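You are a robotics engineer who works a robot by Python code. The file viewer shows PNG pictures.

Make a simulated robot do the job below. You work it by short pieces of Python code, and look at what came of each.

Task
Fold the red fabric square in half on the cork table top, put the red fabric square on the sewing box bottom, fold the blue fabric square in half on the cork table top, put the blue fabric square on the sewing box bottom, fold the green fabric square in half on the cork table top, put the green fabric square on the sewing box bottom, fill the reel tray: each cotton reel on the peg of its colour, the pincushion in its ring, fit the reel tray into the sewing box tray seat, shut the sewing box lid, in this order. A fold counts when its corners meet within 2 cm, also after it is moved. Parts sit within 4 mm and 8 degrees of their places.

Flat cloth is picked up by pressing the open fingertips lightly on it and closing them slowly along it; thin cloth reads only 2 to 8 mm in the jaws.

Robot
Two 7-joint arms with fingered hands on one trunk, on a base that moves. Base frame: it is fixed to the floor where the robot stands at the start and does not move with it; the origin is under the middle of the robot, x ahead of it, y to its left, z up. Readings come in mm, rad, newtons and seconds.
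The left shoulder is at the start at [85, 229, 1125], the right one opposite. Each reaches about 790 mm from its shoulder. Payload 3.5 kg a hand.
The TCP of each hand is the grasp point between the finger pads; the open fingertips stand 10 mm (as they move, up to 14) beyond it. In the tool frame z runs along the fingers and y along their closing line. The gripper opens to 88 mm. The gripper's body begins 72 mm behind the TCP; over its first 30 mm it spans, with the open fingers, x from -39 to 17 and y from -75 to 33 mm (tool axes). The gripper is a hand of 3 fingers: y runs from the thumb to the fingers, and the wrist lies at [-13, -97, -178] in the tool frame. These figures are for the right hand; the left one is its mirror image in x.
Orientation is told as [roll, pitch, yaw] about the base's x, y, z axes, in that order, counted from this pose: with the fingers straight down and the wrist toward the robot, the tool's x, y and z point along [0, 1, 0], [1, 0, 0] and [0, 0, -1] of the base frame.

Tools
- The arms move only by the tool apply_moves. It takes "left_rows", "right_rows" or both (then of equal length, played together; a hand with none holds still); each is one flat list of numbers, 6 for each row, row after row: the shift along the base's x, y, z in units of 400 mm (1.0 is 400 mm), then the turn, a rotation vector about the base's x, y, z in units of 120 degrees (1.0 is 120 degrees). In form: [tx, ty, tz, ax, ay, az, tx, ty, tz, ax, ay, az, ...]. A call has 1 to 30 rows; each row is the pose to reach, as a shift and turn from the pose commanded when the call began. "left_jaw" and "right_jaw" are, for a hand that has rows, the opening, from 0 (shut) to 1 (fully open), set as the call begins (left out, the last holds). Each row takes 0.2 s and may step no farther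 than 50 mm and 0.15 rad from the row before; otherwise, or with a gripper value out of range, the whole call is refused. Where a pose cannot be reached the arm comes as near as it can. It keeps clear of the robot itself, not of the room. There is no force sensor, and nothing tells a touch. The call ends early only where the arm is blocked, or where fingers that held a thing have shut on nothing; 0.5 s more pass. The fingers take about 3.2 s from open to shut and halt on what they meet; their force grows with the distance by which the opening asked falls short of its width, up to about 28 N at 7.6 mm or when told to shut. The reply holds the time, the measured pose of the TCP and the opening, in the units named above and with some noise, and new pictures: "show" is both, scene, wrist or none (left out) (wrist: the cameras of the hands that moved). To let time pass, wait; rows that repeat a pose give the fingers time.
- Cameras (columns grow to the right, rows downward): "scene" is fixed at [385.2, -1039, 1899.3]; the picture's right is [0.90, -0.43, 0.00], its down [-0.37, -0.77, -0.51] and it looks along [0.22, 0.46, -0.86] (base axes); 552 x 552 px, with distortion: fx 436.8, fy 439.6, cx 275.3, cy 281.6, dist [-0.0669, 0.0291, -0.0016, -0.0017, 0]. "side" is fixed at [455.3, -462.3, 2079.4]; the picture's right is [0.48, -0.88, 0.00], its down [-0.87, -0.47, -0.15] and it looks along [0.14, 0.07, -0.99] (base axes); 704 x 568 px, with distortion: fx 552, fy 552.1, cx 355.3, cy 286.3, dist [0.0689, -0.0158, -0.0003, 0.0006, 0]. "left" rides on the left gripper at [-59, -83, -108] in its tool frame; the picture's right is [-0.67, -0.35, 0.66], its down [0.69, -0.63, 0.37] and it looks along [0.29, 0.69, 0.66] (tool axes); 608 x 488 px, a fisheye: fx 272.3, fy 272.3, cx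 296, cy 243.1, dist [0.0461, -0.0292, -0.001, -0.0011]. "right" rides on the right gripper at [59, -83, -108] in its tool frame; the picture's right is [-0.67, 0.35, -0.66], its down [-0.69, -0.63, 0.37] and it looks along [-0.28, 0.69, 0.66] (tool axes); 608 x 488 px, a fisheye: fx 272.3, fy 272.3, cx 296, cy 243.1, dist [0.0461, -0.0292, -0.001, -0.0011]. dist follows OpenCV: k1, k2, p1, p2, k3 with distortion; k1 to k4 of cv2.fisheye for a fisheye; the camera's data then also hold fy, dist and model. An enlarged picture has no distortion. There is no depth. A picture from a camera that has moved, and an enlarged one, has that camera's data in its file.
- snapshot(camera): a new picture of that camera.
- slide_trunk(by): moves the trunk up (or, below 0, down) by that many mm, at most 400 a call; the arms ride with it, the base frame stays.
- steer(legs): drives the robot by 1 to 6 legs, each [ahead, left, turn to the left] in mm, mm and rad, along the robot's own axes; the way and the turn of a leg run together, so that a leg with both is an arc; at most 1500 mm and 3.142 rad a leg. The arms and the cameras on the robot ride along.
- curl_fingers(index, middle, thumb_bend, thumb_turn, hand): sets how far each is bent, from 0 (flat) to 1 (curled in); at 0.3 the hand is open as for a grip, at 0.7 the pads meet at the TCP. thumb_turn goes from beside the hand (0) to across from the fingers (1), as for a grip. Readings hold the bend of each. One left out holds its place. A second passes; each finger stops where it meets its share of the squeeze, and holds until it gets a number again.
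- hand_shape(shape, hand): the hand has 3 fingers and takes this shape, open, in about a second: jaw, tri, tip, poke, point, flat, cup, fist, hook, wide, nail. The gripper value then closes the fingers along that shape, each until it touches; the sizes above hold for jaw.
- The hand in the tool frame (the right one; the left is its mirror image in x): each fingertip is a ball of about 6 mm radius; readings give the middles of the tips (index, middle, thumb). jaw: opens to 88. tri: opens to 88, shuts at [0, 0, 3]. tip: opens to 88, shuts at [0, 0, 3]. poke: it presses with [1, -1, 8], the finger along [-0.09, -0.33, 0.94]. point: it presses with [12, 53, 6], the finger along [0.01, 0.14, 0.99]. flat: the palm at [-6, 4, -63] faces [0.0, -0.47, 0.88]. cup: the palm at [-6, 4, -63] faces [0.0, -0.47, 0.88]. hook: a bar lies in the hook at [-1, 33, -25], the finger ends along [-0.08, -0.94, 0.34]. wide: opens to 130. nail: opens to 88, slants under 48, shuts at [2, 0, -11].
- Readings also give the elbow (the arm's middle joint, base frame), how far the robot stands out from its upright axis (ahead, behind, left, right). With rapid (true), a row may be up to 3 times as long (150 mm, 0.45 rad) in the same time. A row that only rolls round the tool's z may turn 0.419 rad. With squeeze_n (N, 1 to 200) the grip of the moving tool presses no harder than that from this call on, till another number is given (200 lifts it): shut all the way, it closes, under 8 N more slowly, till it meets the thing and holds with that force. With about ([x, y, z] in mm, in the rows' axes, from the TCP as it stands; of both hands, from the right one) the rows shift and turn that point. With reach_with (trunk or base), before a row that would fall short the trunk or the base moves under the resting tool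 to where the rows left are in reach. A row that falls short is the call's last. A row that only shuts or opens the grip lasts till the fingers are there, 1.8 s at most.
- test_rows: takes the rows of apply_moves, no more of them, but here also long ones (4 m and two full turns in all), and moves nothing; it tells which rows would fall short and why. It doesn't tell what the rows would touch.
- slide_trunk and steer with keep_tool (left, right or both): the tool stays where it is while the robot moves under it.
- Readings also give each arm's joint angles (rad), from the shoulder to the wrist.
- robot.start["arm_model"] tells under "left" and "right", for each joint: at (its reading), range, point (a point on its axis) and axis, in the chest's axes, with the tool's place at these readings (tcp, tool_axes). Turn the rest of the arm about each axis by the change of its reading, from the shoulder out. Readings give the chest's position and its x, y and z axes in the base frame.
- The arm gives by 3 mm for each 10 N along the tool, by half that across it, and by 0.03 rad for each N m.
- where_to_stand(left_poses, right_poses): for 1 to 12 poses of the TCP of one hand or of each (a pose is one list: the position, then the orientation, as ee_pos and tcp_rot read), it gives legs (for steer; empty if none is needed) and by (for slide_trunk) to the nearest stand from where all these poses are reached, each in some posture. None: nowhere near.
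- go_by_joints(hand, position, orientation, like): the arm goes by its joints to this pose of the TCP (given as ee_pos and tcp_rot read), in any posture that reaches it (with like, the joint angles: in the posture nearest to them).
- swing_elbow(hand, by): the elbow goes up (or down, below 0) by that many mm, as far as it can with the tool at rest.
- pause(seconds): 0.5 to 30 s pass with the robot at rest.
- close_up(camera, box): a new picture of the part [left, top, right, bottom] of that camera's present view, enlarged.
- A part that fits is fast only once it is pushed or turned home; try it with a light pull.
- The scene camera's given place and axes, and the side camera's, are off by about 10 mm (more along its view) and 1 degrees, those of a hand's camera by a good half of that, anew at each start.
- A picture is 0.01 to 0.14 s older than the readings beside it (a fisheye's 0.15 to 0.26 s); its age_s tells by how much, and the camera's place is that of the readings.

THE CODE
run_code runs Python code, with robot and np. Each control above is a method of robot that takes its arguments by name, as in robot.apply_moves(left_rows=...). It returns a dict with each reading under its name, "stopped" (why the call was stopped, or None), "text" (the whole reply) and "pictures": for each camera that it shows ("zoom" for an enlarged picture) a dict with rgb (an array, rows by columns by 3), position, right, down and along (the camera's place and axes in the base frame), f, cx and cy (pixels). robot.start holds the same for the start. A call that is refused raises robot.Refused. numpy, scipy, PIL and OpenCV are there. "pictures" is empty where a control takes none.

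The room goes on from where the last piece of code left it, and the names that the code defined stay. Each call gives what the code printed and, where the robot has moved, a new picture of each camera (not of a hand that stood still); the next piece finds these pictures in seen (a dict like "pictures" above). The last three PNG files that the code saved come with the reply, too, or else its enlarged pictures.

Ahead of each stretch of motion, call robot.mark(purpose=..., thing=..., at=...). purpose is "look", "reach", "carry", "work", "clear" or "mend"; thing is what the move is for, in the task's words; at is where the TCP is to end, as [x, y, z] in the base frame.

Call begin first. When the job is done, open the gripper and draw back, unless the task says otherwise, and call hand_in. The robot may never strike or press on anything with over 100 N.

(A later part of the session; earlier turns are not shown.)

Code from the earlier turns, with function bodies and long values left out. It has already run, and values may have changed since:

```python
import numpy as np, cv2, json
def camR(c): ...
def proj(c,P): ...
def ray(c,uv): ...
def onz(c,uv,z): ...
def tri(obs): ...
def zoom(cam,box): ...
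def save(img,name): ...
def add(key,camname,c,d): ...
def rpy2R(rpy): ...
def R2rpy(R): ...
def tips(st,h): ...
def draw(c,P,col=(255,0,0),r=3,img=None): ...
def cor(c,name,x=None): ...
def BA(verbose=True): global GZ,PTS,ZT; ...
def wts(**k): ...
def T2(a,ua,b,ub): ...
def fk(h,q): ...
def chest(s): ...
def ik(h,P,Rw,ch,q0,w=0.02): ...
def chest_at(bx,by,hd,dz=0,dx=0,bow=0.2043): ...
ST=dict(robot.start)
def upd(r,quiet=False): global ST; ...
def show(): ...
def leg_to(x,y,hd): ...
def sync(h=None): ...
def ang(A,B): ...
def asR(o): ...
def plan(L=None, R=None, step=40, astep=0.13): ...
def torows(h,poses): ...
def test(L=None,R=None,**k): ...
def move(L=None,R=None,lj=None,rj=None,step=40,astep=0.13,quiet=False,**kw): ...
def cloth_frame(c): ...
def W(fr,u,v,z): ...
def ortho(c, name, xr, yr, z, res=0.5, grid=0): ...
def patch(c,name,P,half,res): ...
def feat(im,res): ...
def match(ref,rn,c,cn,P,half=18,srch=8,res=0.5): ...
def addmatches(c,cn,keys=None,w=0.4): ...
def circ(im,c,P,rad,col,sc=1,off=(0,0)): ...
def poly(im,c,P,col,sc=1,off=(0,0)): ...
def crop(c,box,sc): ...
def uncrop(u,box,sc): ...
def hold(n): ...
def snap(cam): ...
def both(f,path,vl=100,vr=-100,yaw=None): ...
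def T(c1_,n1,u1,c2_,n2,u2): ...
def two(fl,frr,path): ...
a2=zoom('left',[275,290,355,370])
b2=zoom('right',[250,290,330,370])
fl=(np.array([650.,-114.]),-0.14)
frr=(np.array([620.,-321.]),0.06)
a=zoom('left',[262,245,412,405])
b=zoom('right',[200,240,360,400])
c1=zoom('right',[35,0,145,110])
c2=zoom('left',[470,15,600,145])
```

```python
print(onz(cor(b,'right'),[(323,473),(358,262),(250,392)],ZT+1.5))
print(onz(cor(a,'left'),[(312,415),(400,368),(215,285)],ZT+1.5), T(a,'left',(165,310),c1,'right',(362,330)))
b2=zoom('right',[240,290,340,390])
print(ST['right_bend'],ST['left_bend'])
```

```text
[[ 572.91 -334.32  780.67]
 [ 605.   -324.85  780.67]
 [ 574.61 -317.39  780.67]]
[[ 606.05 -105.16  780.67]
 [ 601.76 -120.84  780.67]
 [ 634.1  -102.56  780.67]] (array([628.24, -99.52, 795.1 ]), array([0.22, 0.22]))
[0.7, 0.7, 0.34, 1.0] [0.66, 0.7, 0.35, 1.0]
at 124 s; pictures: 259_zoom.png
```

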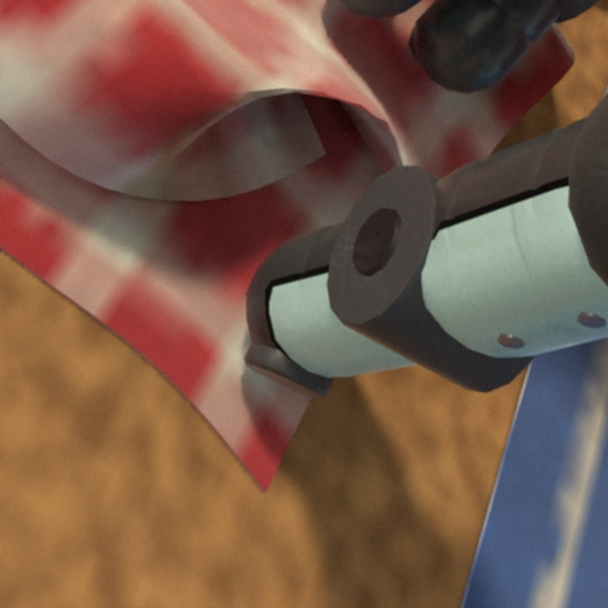

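```python
move(L=[([659,-118,795.5],[0,-.1,-0.14],4),([659,-118,792.3],None,2)],R=[([620,-321,794],None,4),([620,-321,792.8],None,2)],quiet=True)
print(tips(ST,'left'),tips(ST,'right'))
for h in('left','right'): upd(robot.curl_fingers(hand=h,thumb_bend=0.52),quiet=True)
show(); print(tips(ST,'left'),tips(ST,'right'))
a=zoom('left',[262,245,412,405]); b=zoom('right',[200,240,360,400]); c1=zoom('right',[45,0,155,110]); c2=zoom('left',[470,15,600,145])
save(np.hstack([a['rgb'],c1['rgb']]),'a0.png'); save(np.hstack([b['rgb'],c2['rgb']]),'a1.png')
```

```text
left err [ 0.4 -0.2  0.1] ang 0.005
right err [ 0.3 -0.3  0. ] ang 0.005
MSG ["left joints allow a turn about the tool's z of: [3.84, -0.873]", "right joints allow a turn about the tool's z of: [0.524, -1.047]"]
[[ 664.76 -124.84  790.1 ]
 [ 665.36 -109.67  789.97]
 [ 612.58 -105.5   786.57]] [[ 629.79 -315.25  787.34]
 [ 627.05 -329.73  788.89]
 [ 571.68 -330.49  789.17]]
left [658.8, -117.9, 793.1] [0.002, -0.096, -0.145] open 22.4 q [ 1.56  0.84 -1.67  1.98  0.89 -1.32  2.06] el [493.0, 167.0, 1082.0] tips [[-5.8, 6.0, 2.9], [9.3, 4.4, 2.9], [2.8, -29.3, 2.5]]
right [620.1, -321.2, 793.0] [-0.004, -0.058, 0.059] open 21.9 q [ 1.29  1.01 -1.44  2.22  0.95 -1.64  2.17] el [486.0, -616.0, 1042.0] tips [[5.9, 5.2, 3.8], [-8.8, 6.0, 4.3], [-3.5, -29.8, 2.8]]
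t 128.7 base [144.2, -208.9, 0.045] chest [177.5, -208.2, 1097.6] [ 0.98  0.05 -0.2 ] [-178.0, 276.0]
[[ 664.15 -124.54  790.78]
 [ 664.75 -109.36  790.65]
 [ 630.58 -110.94  787.81]] [[ 625.16 -315.01  789.48]
 [ 626.85 -329.63  789.09]
 [ 590.77 -326.45  788.49]]
at 129 s; pictures: scene, right, left, side, a0.png, a1.png
```

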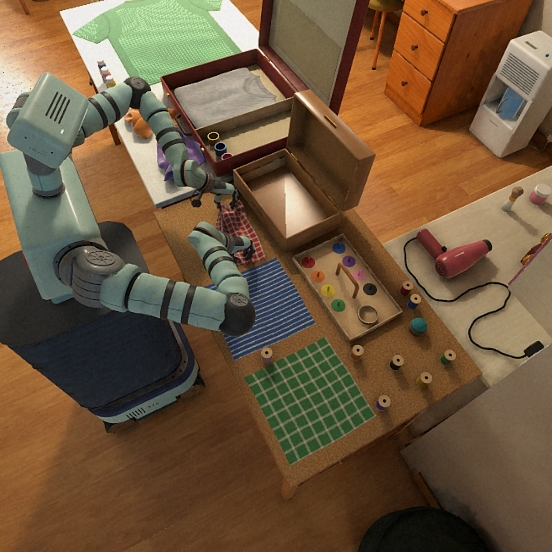

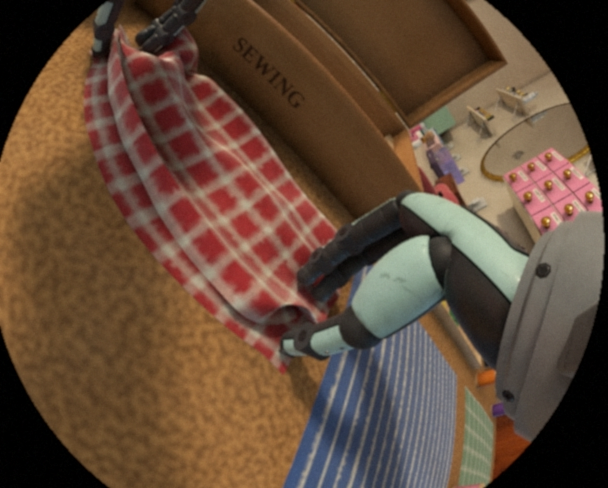

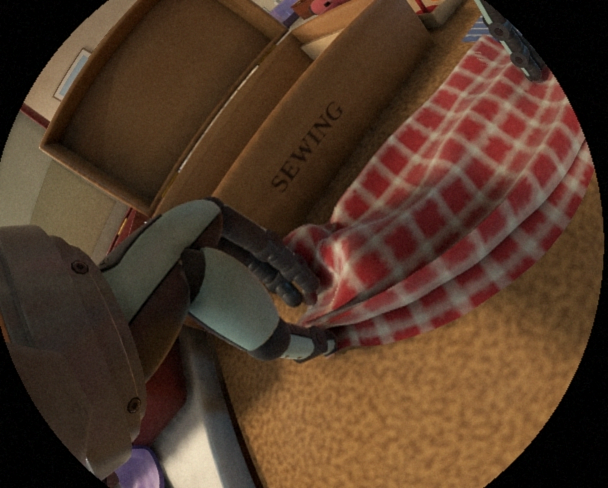

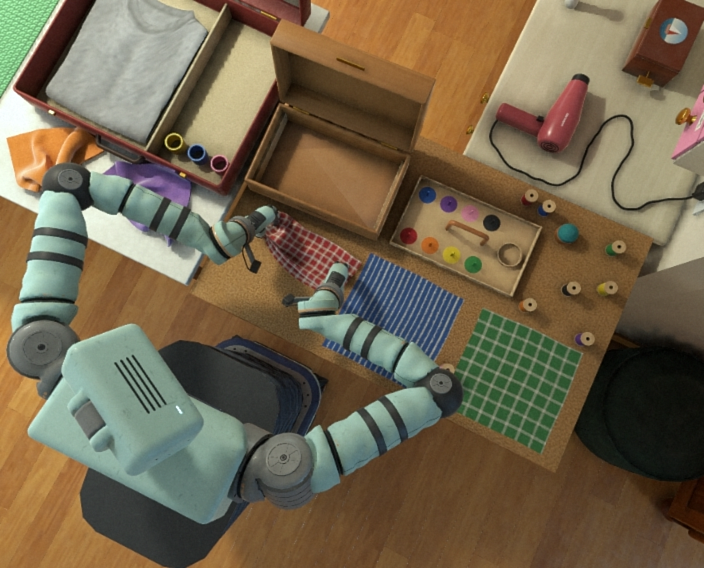

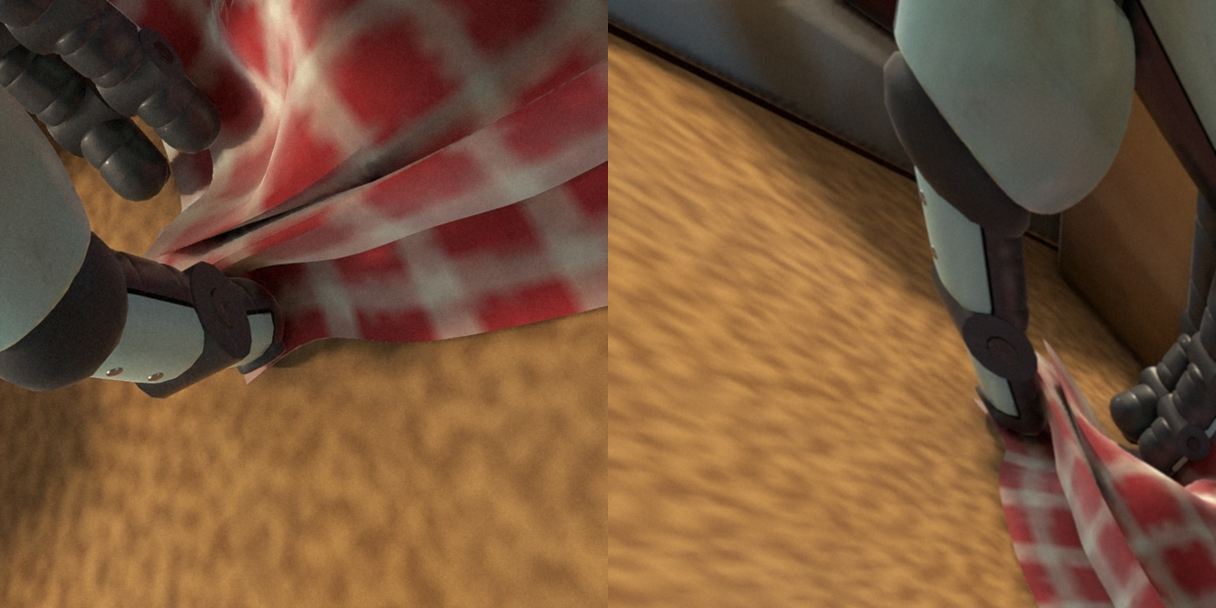

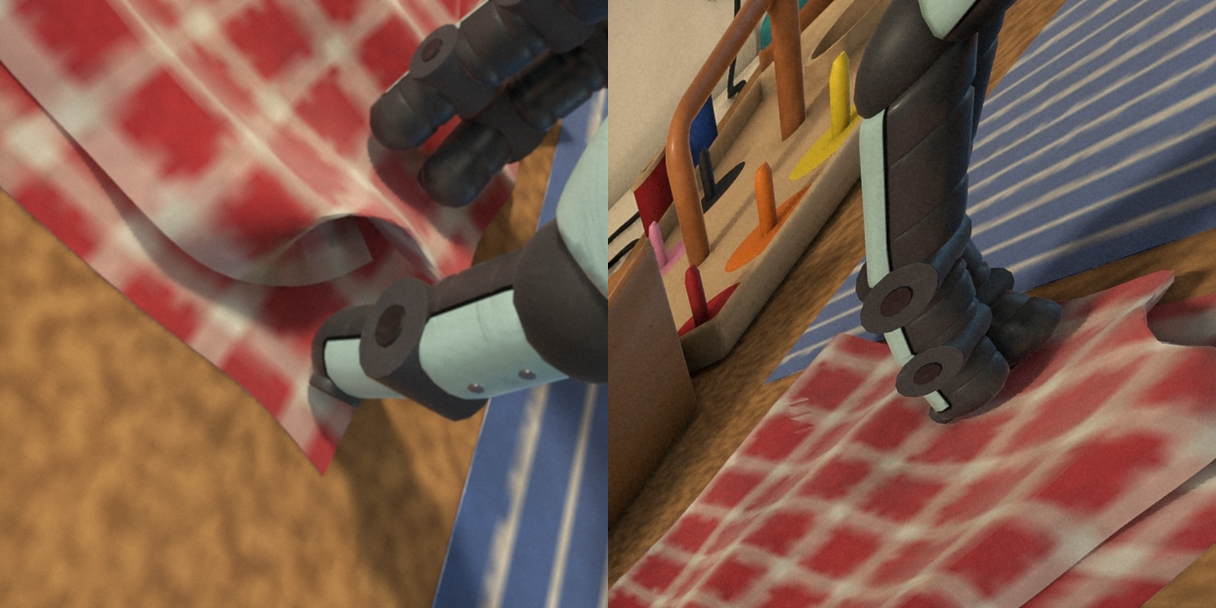

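```python
move(L=[([659,-118,791.5],[0,-.06,-0.14],4),([659,-118,790.3],[0,-.04,-0.14],4)],R=[([622,-320,796],[0,-.08,.06],4),([627,-318.5,796],[0,-.11,.06],4)],quiet=True)
upd(robot.curl_fingers(hand='right',thumb_bend=0.3),quiet=True)
print(tips(ST,'left'),tips(ST,'right'))
move(R=[([627,-318.5,791.5],None,2.3)],quiet=True)
print(tips(ST,'right'))
upd(robot.curl_fingers(hand='right',thumb_bend=0.52),quiet=True)
upd(robot.curl_fingers(hand='left',thumb_bend=0.72),quiet=True)
show(); print(tips(ST,'left'),tips(ST,'right'))
a=zoom('left',[262,235,382,355]); b=zoom('right',[220,240,360,380]); c1=zoom('right',[55,0,165,110]); c2=zoom('left',[480,15,600,145])
save(np.hstack([a['rgb'],c1['rgb']]),'a0.png'); save(np.hstack([b['rgb'],c2['rgb']]),'a1.png')
```

```text
left err [0.  0.1 0.7] ang 0.007
right err [ 0.3 -0.8 -0.2] ang 0.001
MSG ["left joints allow a turn about the tool's z of: [0.873, -0.873]", "right joints allow a turn about the tool's z of: [0.524, -1.222]"]
[[ 664.2  -124.51  788.4 ]
 [ 664.8  -109.34  788.37]
 [ 630.75 -111.55  786.79]] [[ 632.23 -312.88  792.49]
 [ 633.94 -327.51  792.08]
 [ 582.98 -327.61  789.08]]
right err [ 0.2 -0.2  1. ] ang 0.001
MSG ["right joints allow a turn about the tool's z of: [0.524, -1.222]"]
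[[ 632.43 -312.48  789.29]
 [ 634.14 -327.11  788.88]
 [ 578.81 -327.47  786.4 ]]
left [657.9, -118.0, 791.5] [0.002, -0.035, -0.145] open 10.8 q [ 1.58  0.83 -1.67  1.95  0.98 -1.28  2.  ] el [496.0, 164.0, 1087.0] tips [[-5.8, 6.0, 2.9], [9.3, 4.4, 2.9], [4.7, -17.6, 3.0]]
right [625.4, -318.7, 793.4] [0.0, -0.101, 0.059] open 31.5 q [ 1.27  1.   -1.44  2.21  0.9  -1.64  2.18] el [485.0, -614.0, 1037.0] tips [[5.9, 5.2, 3.8], [-8.8, 6.0, 4.3], [-4.6, -39.1, 3.4]]
t 134.2 base [144.2, -208.9, 0.045] chest [176.0, -208.3, 1097.7] [ 0.98  0.05 -0.2 ] [-178.0, 276.0]
[[ 663.1  -124.61  788.8 ]
 [ 663.7  -109.44  788.77]
 [ 641.28 -110.82  787.9 ]] [[ 630.6  -312.48  790.14]
 [ 632.31 -327.11  789.73]
 [ 587.18 -325.57  786.07]]
at 135 s; pictures: scene, right, left, side, a0.png, a1.png
```

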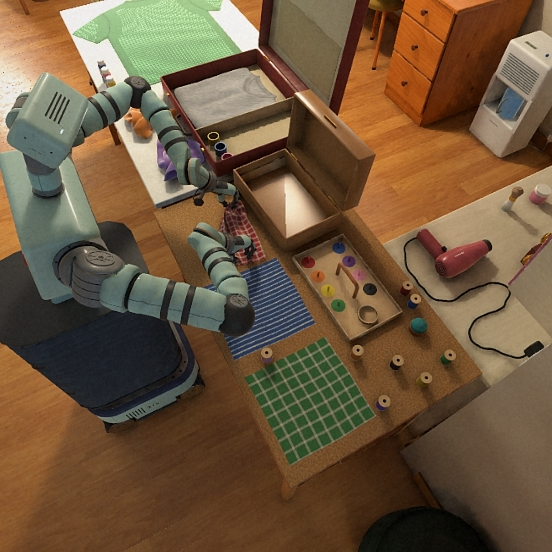

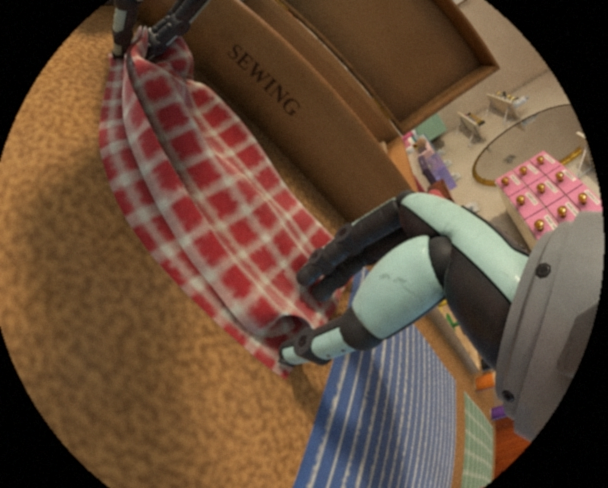

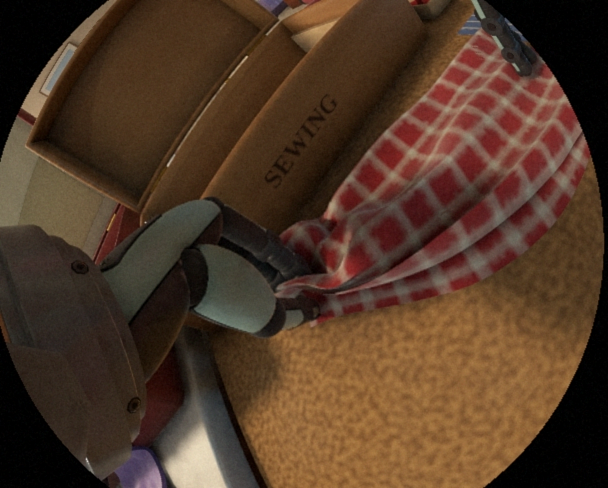

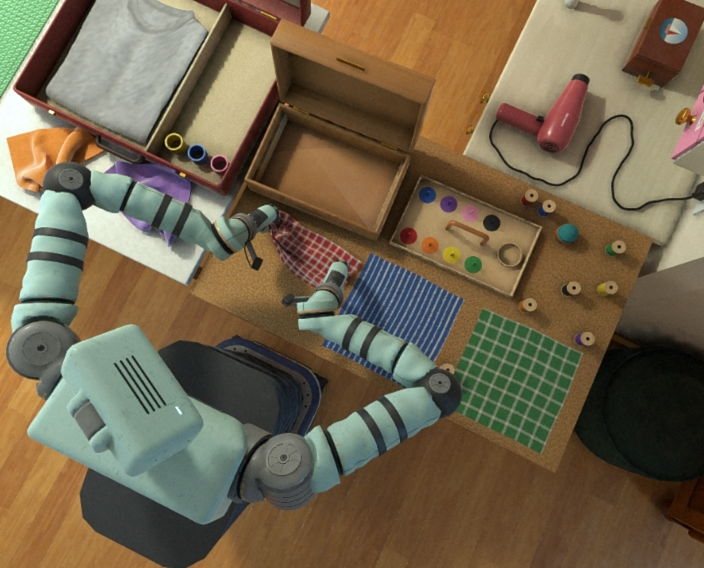

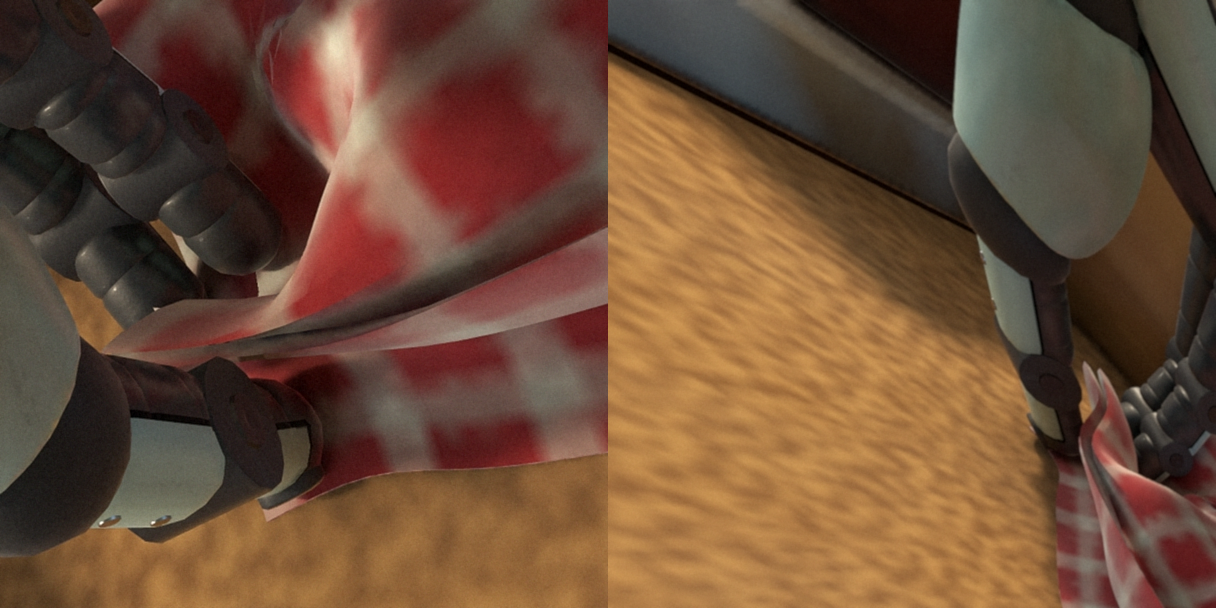

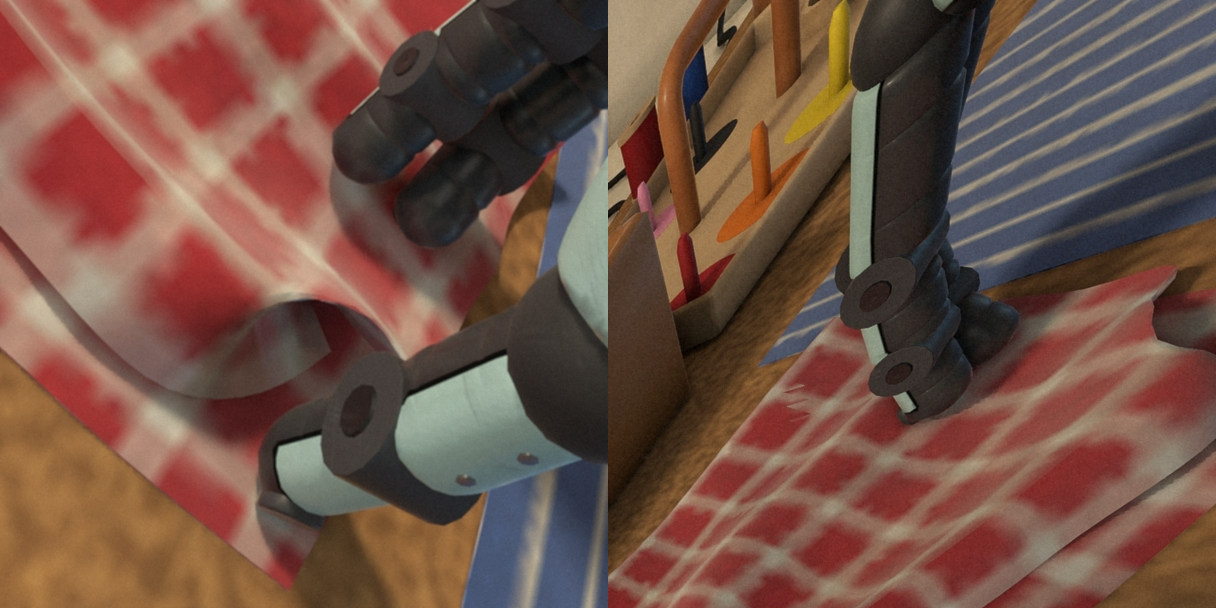

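```python
move(L=[([659,-118,791],[0,-.04,-0.14],4)],R=[([627,-318.5,790.5],[0,-.05,.06],4)],quiet=True,squeeze_n=12)
upd(robot.curl_fingers(hand='right',thumb_bend=0.58),quiet=True)
print(tips(ST,'right'))
b0=zoom('right',[220,240,360,380])
upd(robot.curl_fingers(hand='right',thumb_bend=0.74),quiet=True)
upd(robot.curl_fingers(hand='left',thumb_bend=0.75),quiet=True)
show(); print(tips(ST,'left'),tips(ST,'right'))
a=zoom('left',[262,235,382,355]); b=zoom('right',[220,240,360,380]); c1=zoom('right',[55,0,165,110]); c2=zoom('left',[480,15,600,145])
save(b0['rgb'],'a2.png');save(np.hstack([a['rgb'],c1['rgb']]),'a0.png'); save(np.hstack([b['rgb'],c2['rgb']]),'a1.png')
```

```text
left err [-0.1  0.  -0.4] ang 0.006
right err [-0.6 -0.2  1.1] ang 0.003
MSG ["left joints allow a turn about the tool's z of: [0.873, -0.873]", "right joints allow a turn about the tool's z of: [0.524, -1.047]"]
[[ 631.1  -312.38  788.24]
 [ 632.81 -327.01  787.77]
 [ 599.98 -321.8   788.21]]
left [658.6, -117.9, 790.6] [0.002, -0.038, -0.145] open 0.0 q [ 1.58  0.83 -1.67  1.95  0.97 -1.29  2.  ] el [496.0, 164.0, 1086.0] tips [[-6.5, 8.2, 4.3], [8.8, 6.6, 1.9], [0.3, -3.3, 1.8]]
right [626.8, -318.9, 790.7] [0.0, -0.051, 0.061] open 0.0 q [ 1.31  1.   -1.45  2.19  0.96 -1.6   2.15] el [489.0, -612.0, 1044.0] tips [[5.2, 9.0, 4.0], [-10.2, 6.2, 2.6], [0.6, -2.3, 0.9]]
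t 139.6 base [144.2, -208.9, 0.045] chest [177.6, -208.2, 1097.4] [ 0.98  0.05 -0.2 ] [-178.0, 276.0]
[[ 665.93 -125.53  786.6 ]
 [ 666.47 -110.15  788.97]
 [ 655.45 -117.13  788.68]] [[ 635.66 -313.15  787.16]
 [ 633.73 -328.7   788.42]
 [ 624.52 -318.44  789.68]]
at 140 s; pictures: scene, right, side, a2.png, a0.png, a1.png
```

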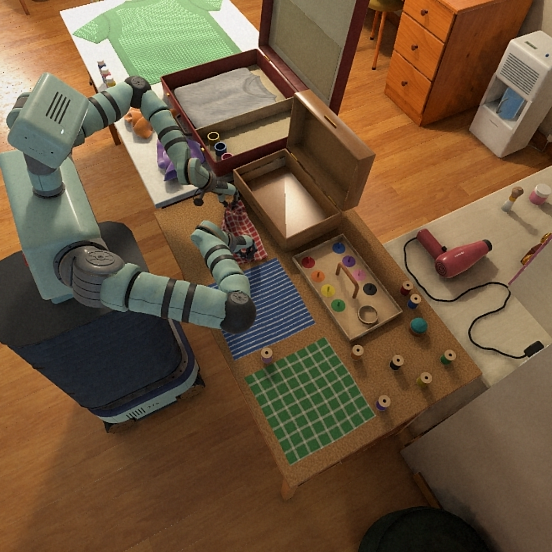

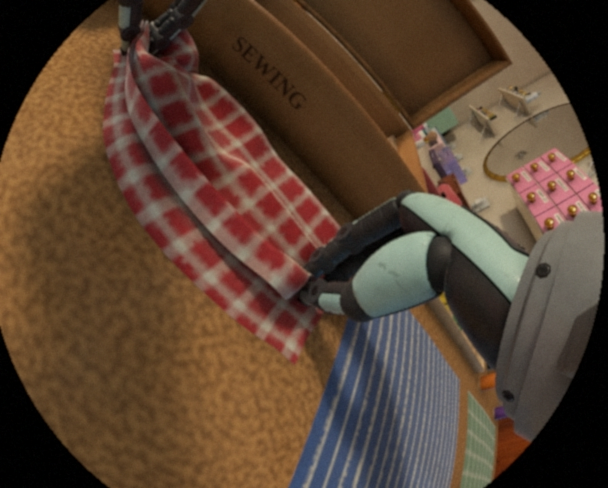

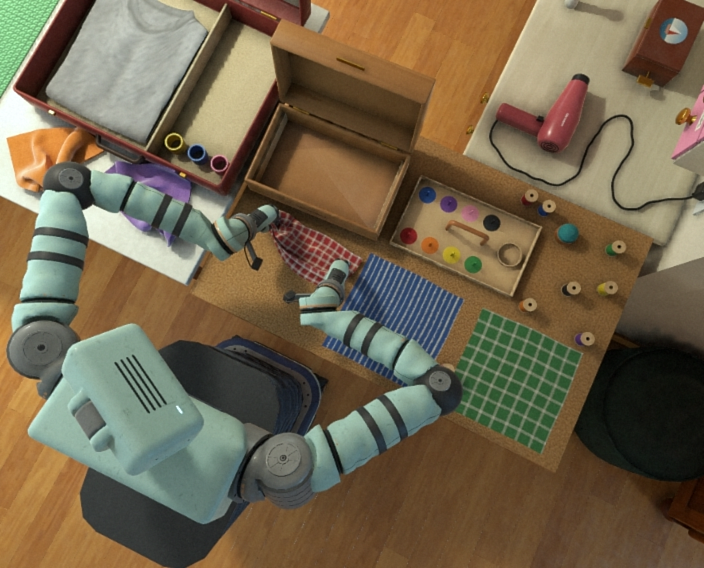

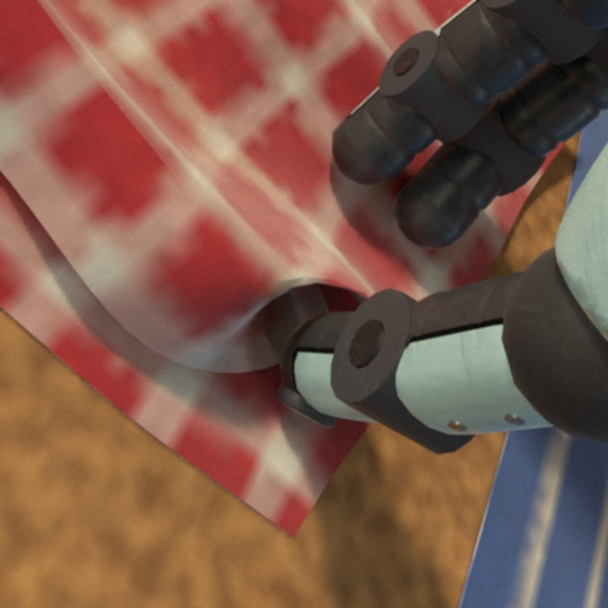

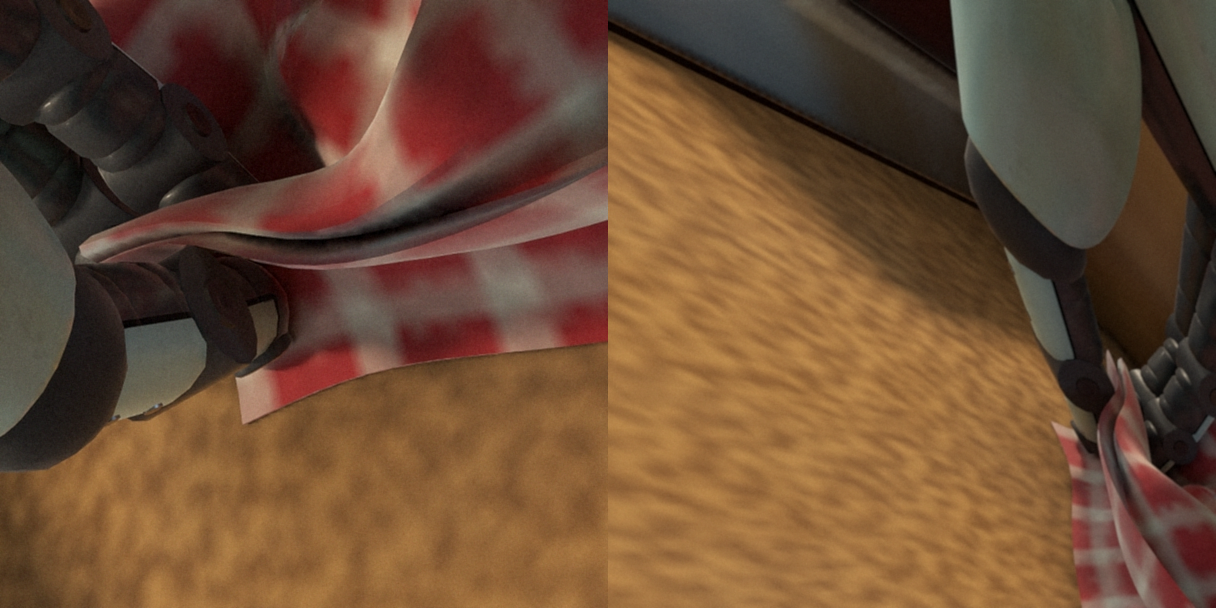

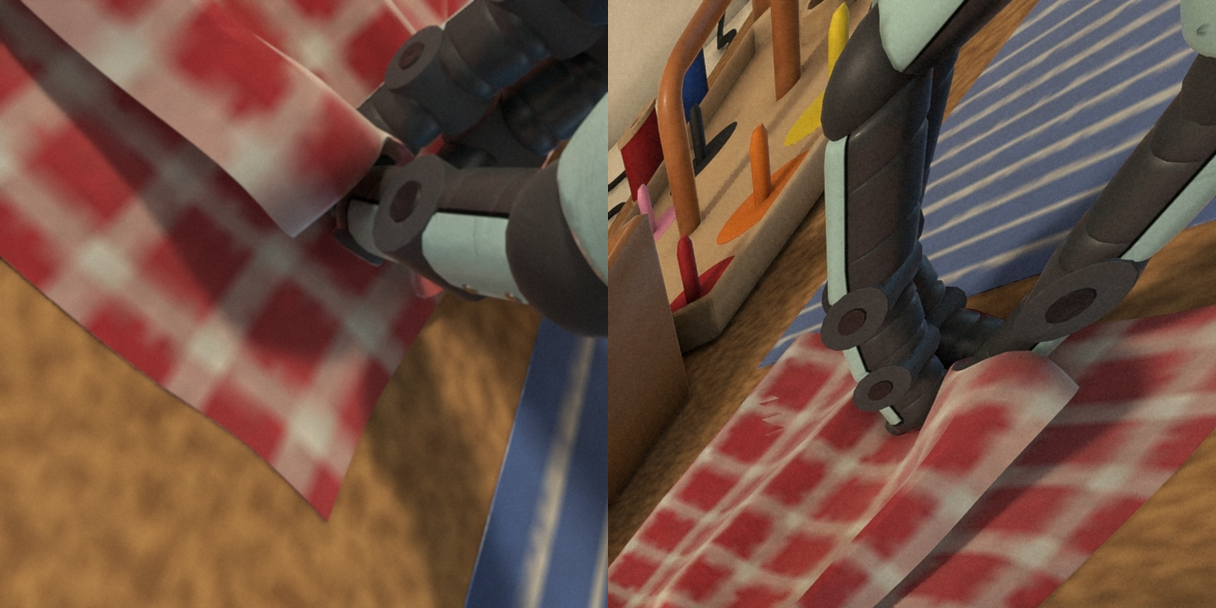

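```python
robot.mark(purpose='mend',thing='red fabric square',at=[520,-95,1020])
f2=(np.array([510,-200.]),0.05)
path=dict(L=[([655,-117,815],None,8),([620,-110,900],[0,0.1,-0.03],20),(W(f2,10,105,1020),[0,0.3,0.05],22)],R=[([626,-319,815],None,8),([615,-318,900],[0,0.1,0.05],20),(W(f2,10,-105,1020),[0,0.3,0.05],22)])
r=test(**path)
if 'every row' in r['text']:
    move(**path,lj=0.0,rj=0.0,squeeze_n=7)
    a=zoom('left',[260,200,560,488]); b=zoom('right',[50,200,350,488]); s=zoom('scene',[150,150,270,290])
```

```text
17 rows: every row is in reach
left fingertips at the last pose, as now bent (base frame): [[522.0, -100.0, 1014.0], [520.0, -85.0, 1015.0], [510.0, -95.0, 1019.0]]
right fingertips at the last pose, as now bent (base frame): [[532.0, -299.0, 1014.0], [531.0, -314.0, 1015.0], [523.0, -305.0, 1020.0]]
left err [-0.04 -0.27 -1.  ] ang 0.006
right err [ 0.26 -0.13 -0.3 ] ang 0.004
MSG ["left joints allow a turn about the tool's z of: [1.92, -1.047]", "right joints allow a turn about the tool's z of: [1.222, -1.92]"]
left [514.7, -94.9, 1019.0] [-0.004, 0.298, 0.044] open 0.0 q [ 2.22  1.16 -1.53  2.32  2.18 -1.61  2.1 ] el [424.0, 196.0, 1269.0] tips [[-6.3, 3.3, 4.1], [10.2, -0.9, 2.8], [1.6, -5.0, 2.4]]
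right [525.5, -304.5, 1019.7] [0.0, 0.3, 0.054] open 0.0 q [ 1.98  1.19 -1.27  2.33  2.23 -1.83  2.17] el [471.0, -606.0, 1226.0] tips [[5.7, 2.9, 3.6], [-10.2, 0.6, 4.8], [-0.9, -5.4, 2.7]]
t 143.6 base [144.2, -208.9, 0.045] chest [176.5, -207.9, 1099.2] [ 0.98  0.05 -0.2 ] [-178.0, 276.0]
at 144 s; pictures: scene, right, left, side, 290_zoom.png, 291_zoom.png, 292_zoom.png
```

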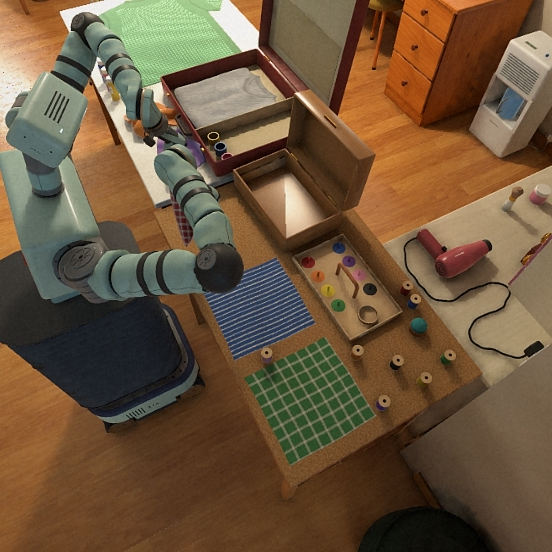

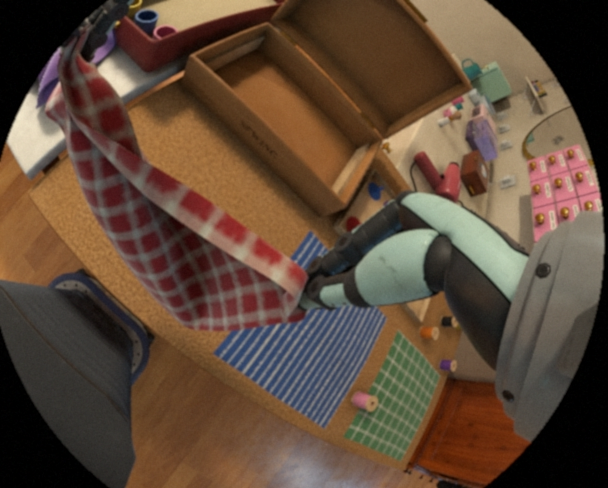

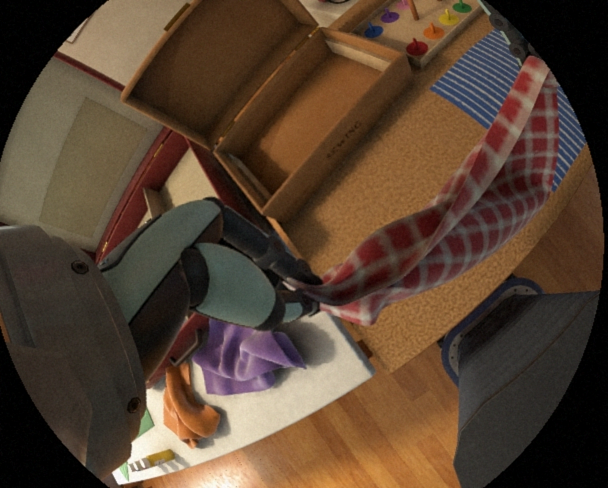

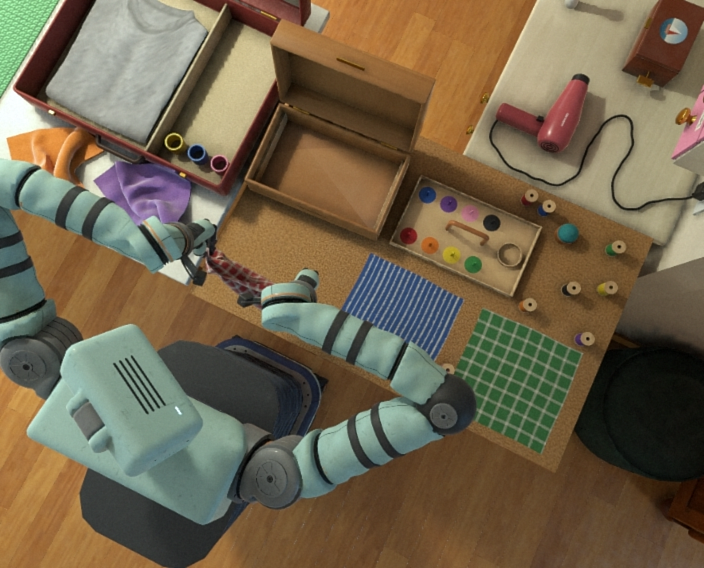

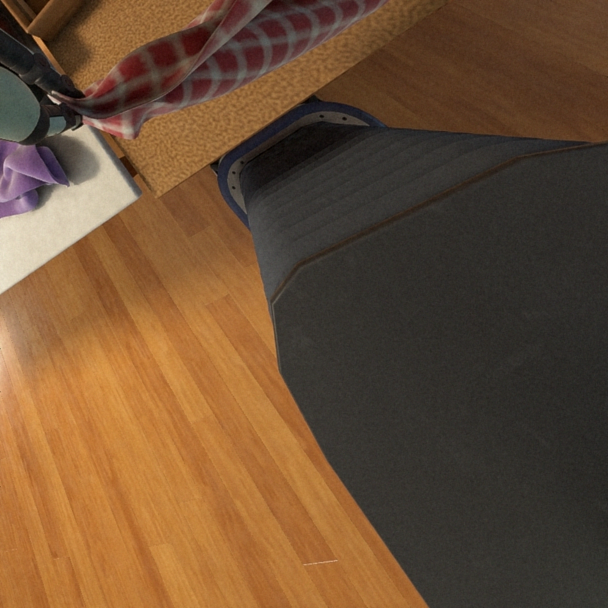

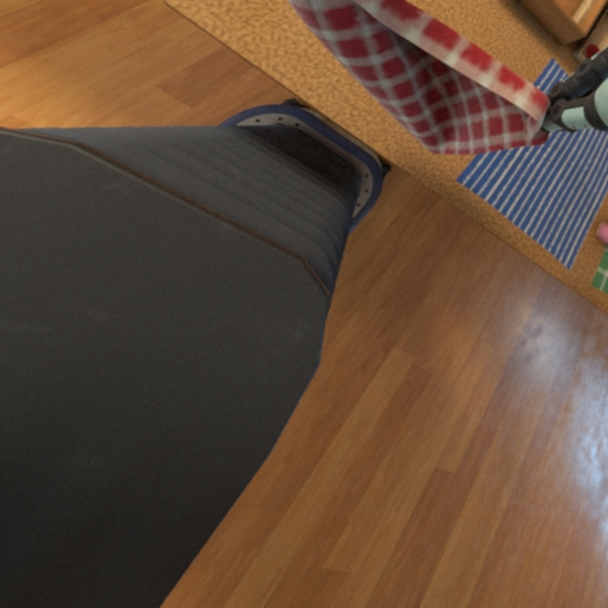

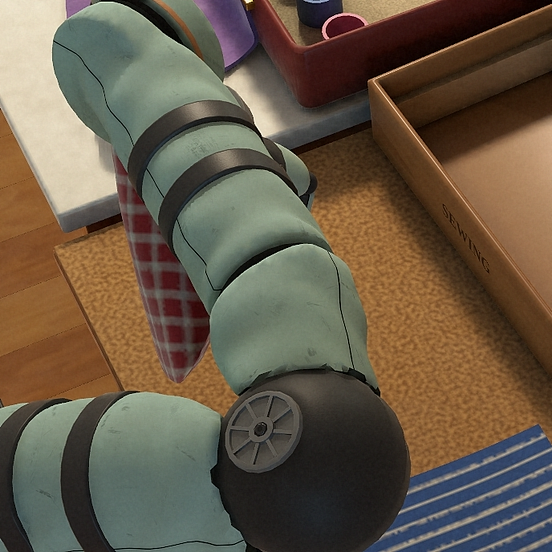

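```python
a=zoom('left',[280,230,420,360]); b=zoom('right',[20,10,180,190]); b2=zoom('right',[120,180,320,360]); a2=zoom('left',[420,40,590,290])
save(np.hstack([a['rgb'],b['rgb']]),'a0.png'); save(np.hstack([b2['rgb'],a2['rgb']]),'a1.png'); save(zoom('side',[190,235,290,325])['rgb'],'a2.png')
print(T(seen['right'],'right',(190,328),s,'scene',(178,383)))
print(T(seen['right'],'right',(48,113),seen['left'],'left',(370,323)))
```

```text
(array([ 464.72, -291.04,  898.35]), array([3.04, 3.04]))
(array([ 482.84, -108.11,  988.74]), array([0.22, 0.22]))
at 145 s; pictures: a0.png, a1.png, a2.png
```

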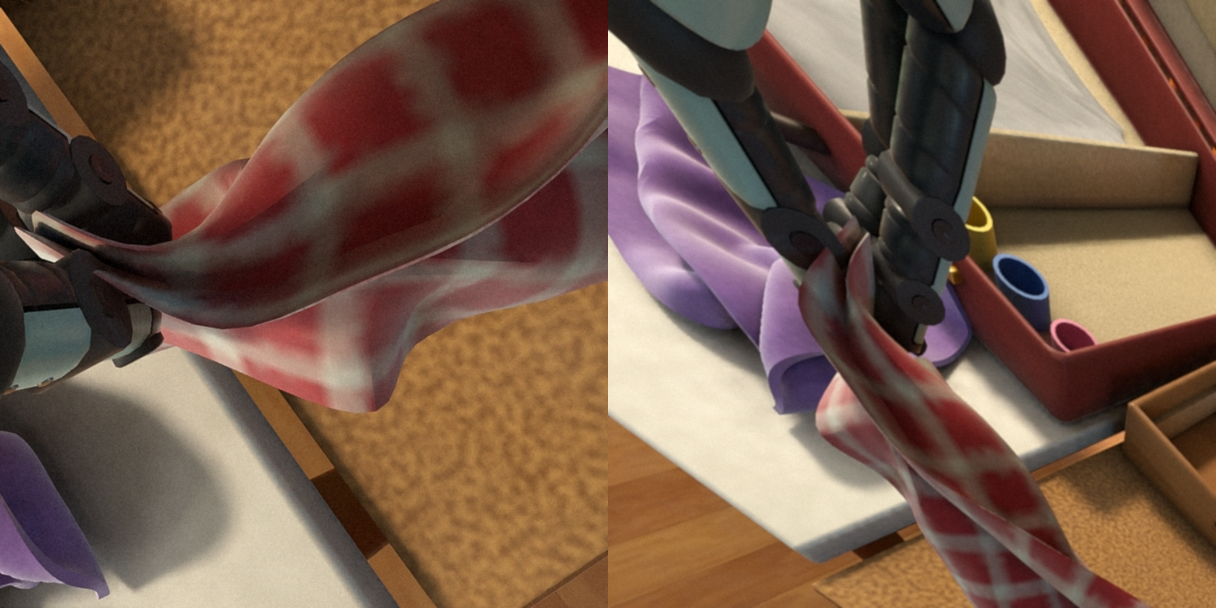

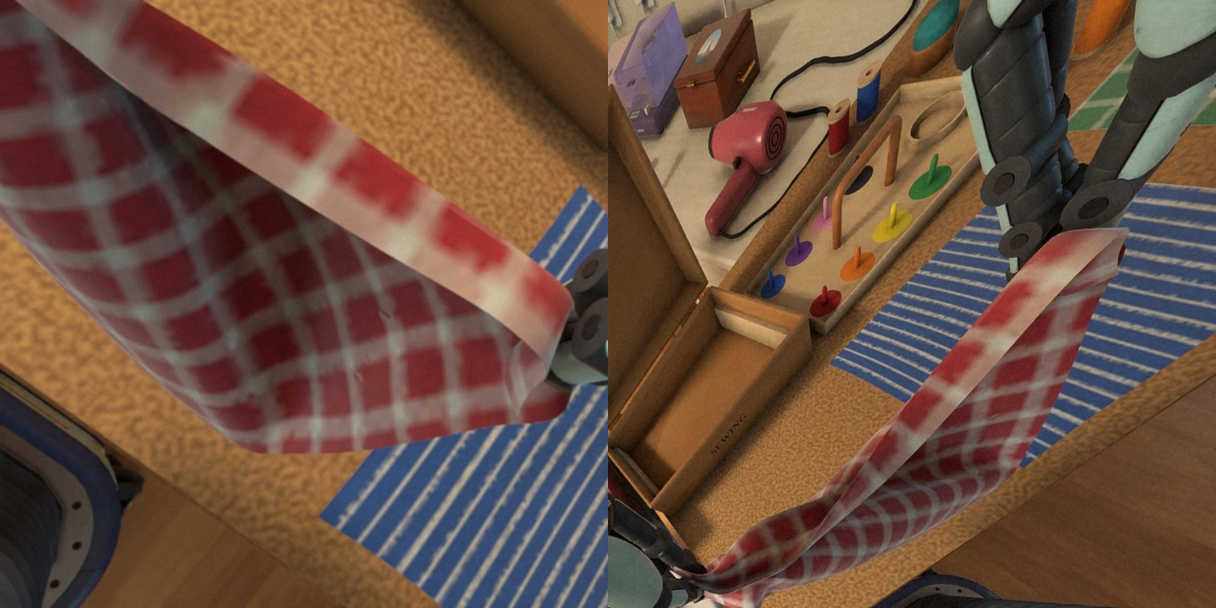

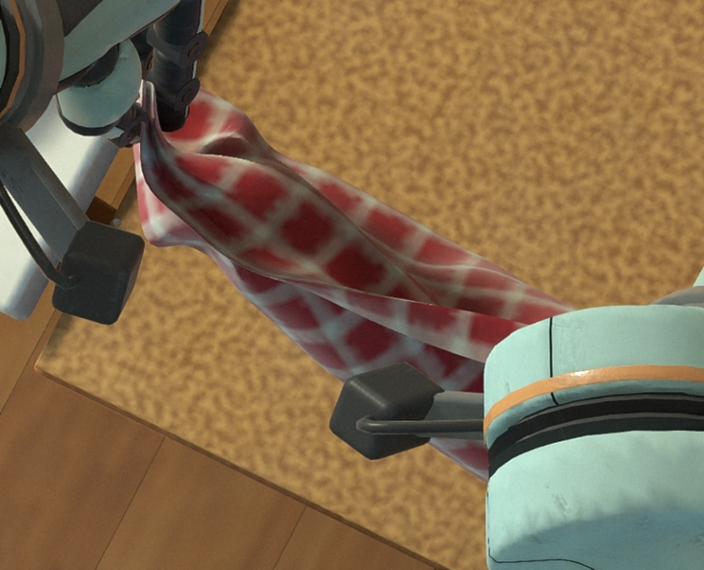

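```python
move(**both(f2,[(25,990,.25,20),(65,945,.15,20),(105,900,.05,20)],105,-105))
a=zoom('left',[260,200,500,440]); b=zoom('right',[110,200,350,440]); c=zoom('side',[200,195,360,345])
```

```text
left err [ 0.08 -0.22 -1.4 ] ang 0.003
right err [ 0.58  0.22 -0.2 ] ang 0.003
MSG ["left joints allow a turn about the tool's z of: [2.618, -1.571]", "right joints allow a turn about the tool's z of: [0.698, -2.618]"]
left [609.7, -90.1, 898.6] [0.0, 0.049, 0.047] open 0.0 q [ 1.87  1.01 -1.66  2.22  1.44 -1.52  2.22] el [474.0, 185.0, 1181.0] tips [[-6.3, 3.3, 4.1], [10.2, -0.9, 2.8], [1.6, -5.0, 2.4]]
right [620.7, -299.4, 899.8] [0.002, 0.052, 0.052] open 0.0 q [ 1.61  1.05 -1.37  2.24  1.47 -1.7   2.14] el [502.0, -600.0, 1128.0] tips [[5.7, 2.9, 3.6], [-9.6, 0.8, 3.8], [-0.9, -5.4, 2.7]]
t 147.8 base [144.2, -208.9, 0.045] chest [177.9, -208.1, 1099.1] [ 0.98  0.05 -0.2 ] [-178.0, 276.0]
at 148 s; pictures: scene, right, left, side, 300_zoom.png, 301_zoom.png, 302_zoom.png
```

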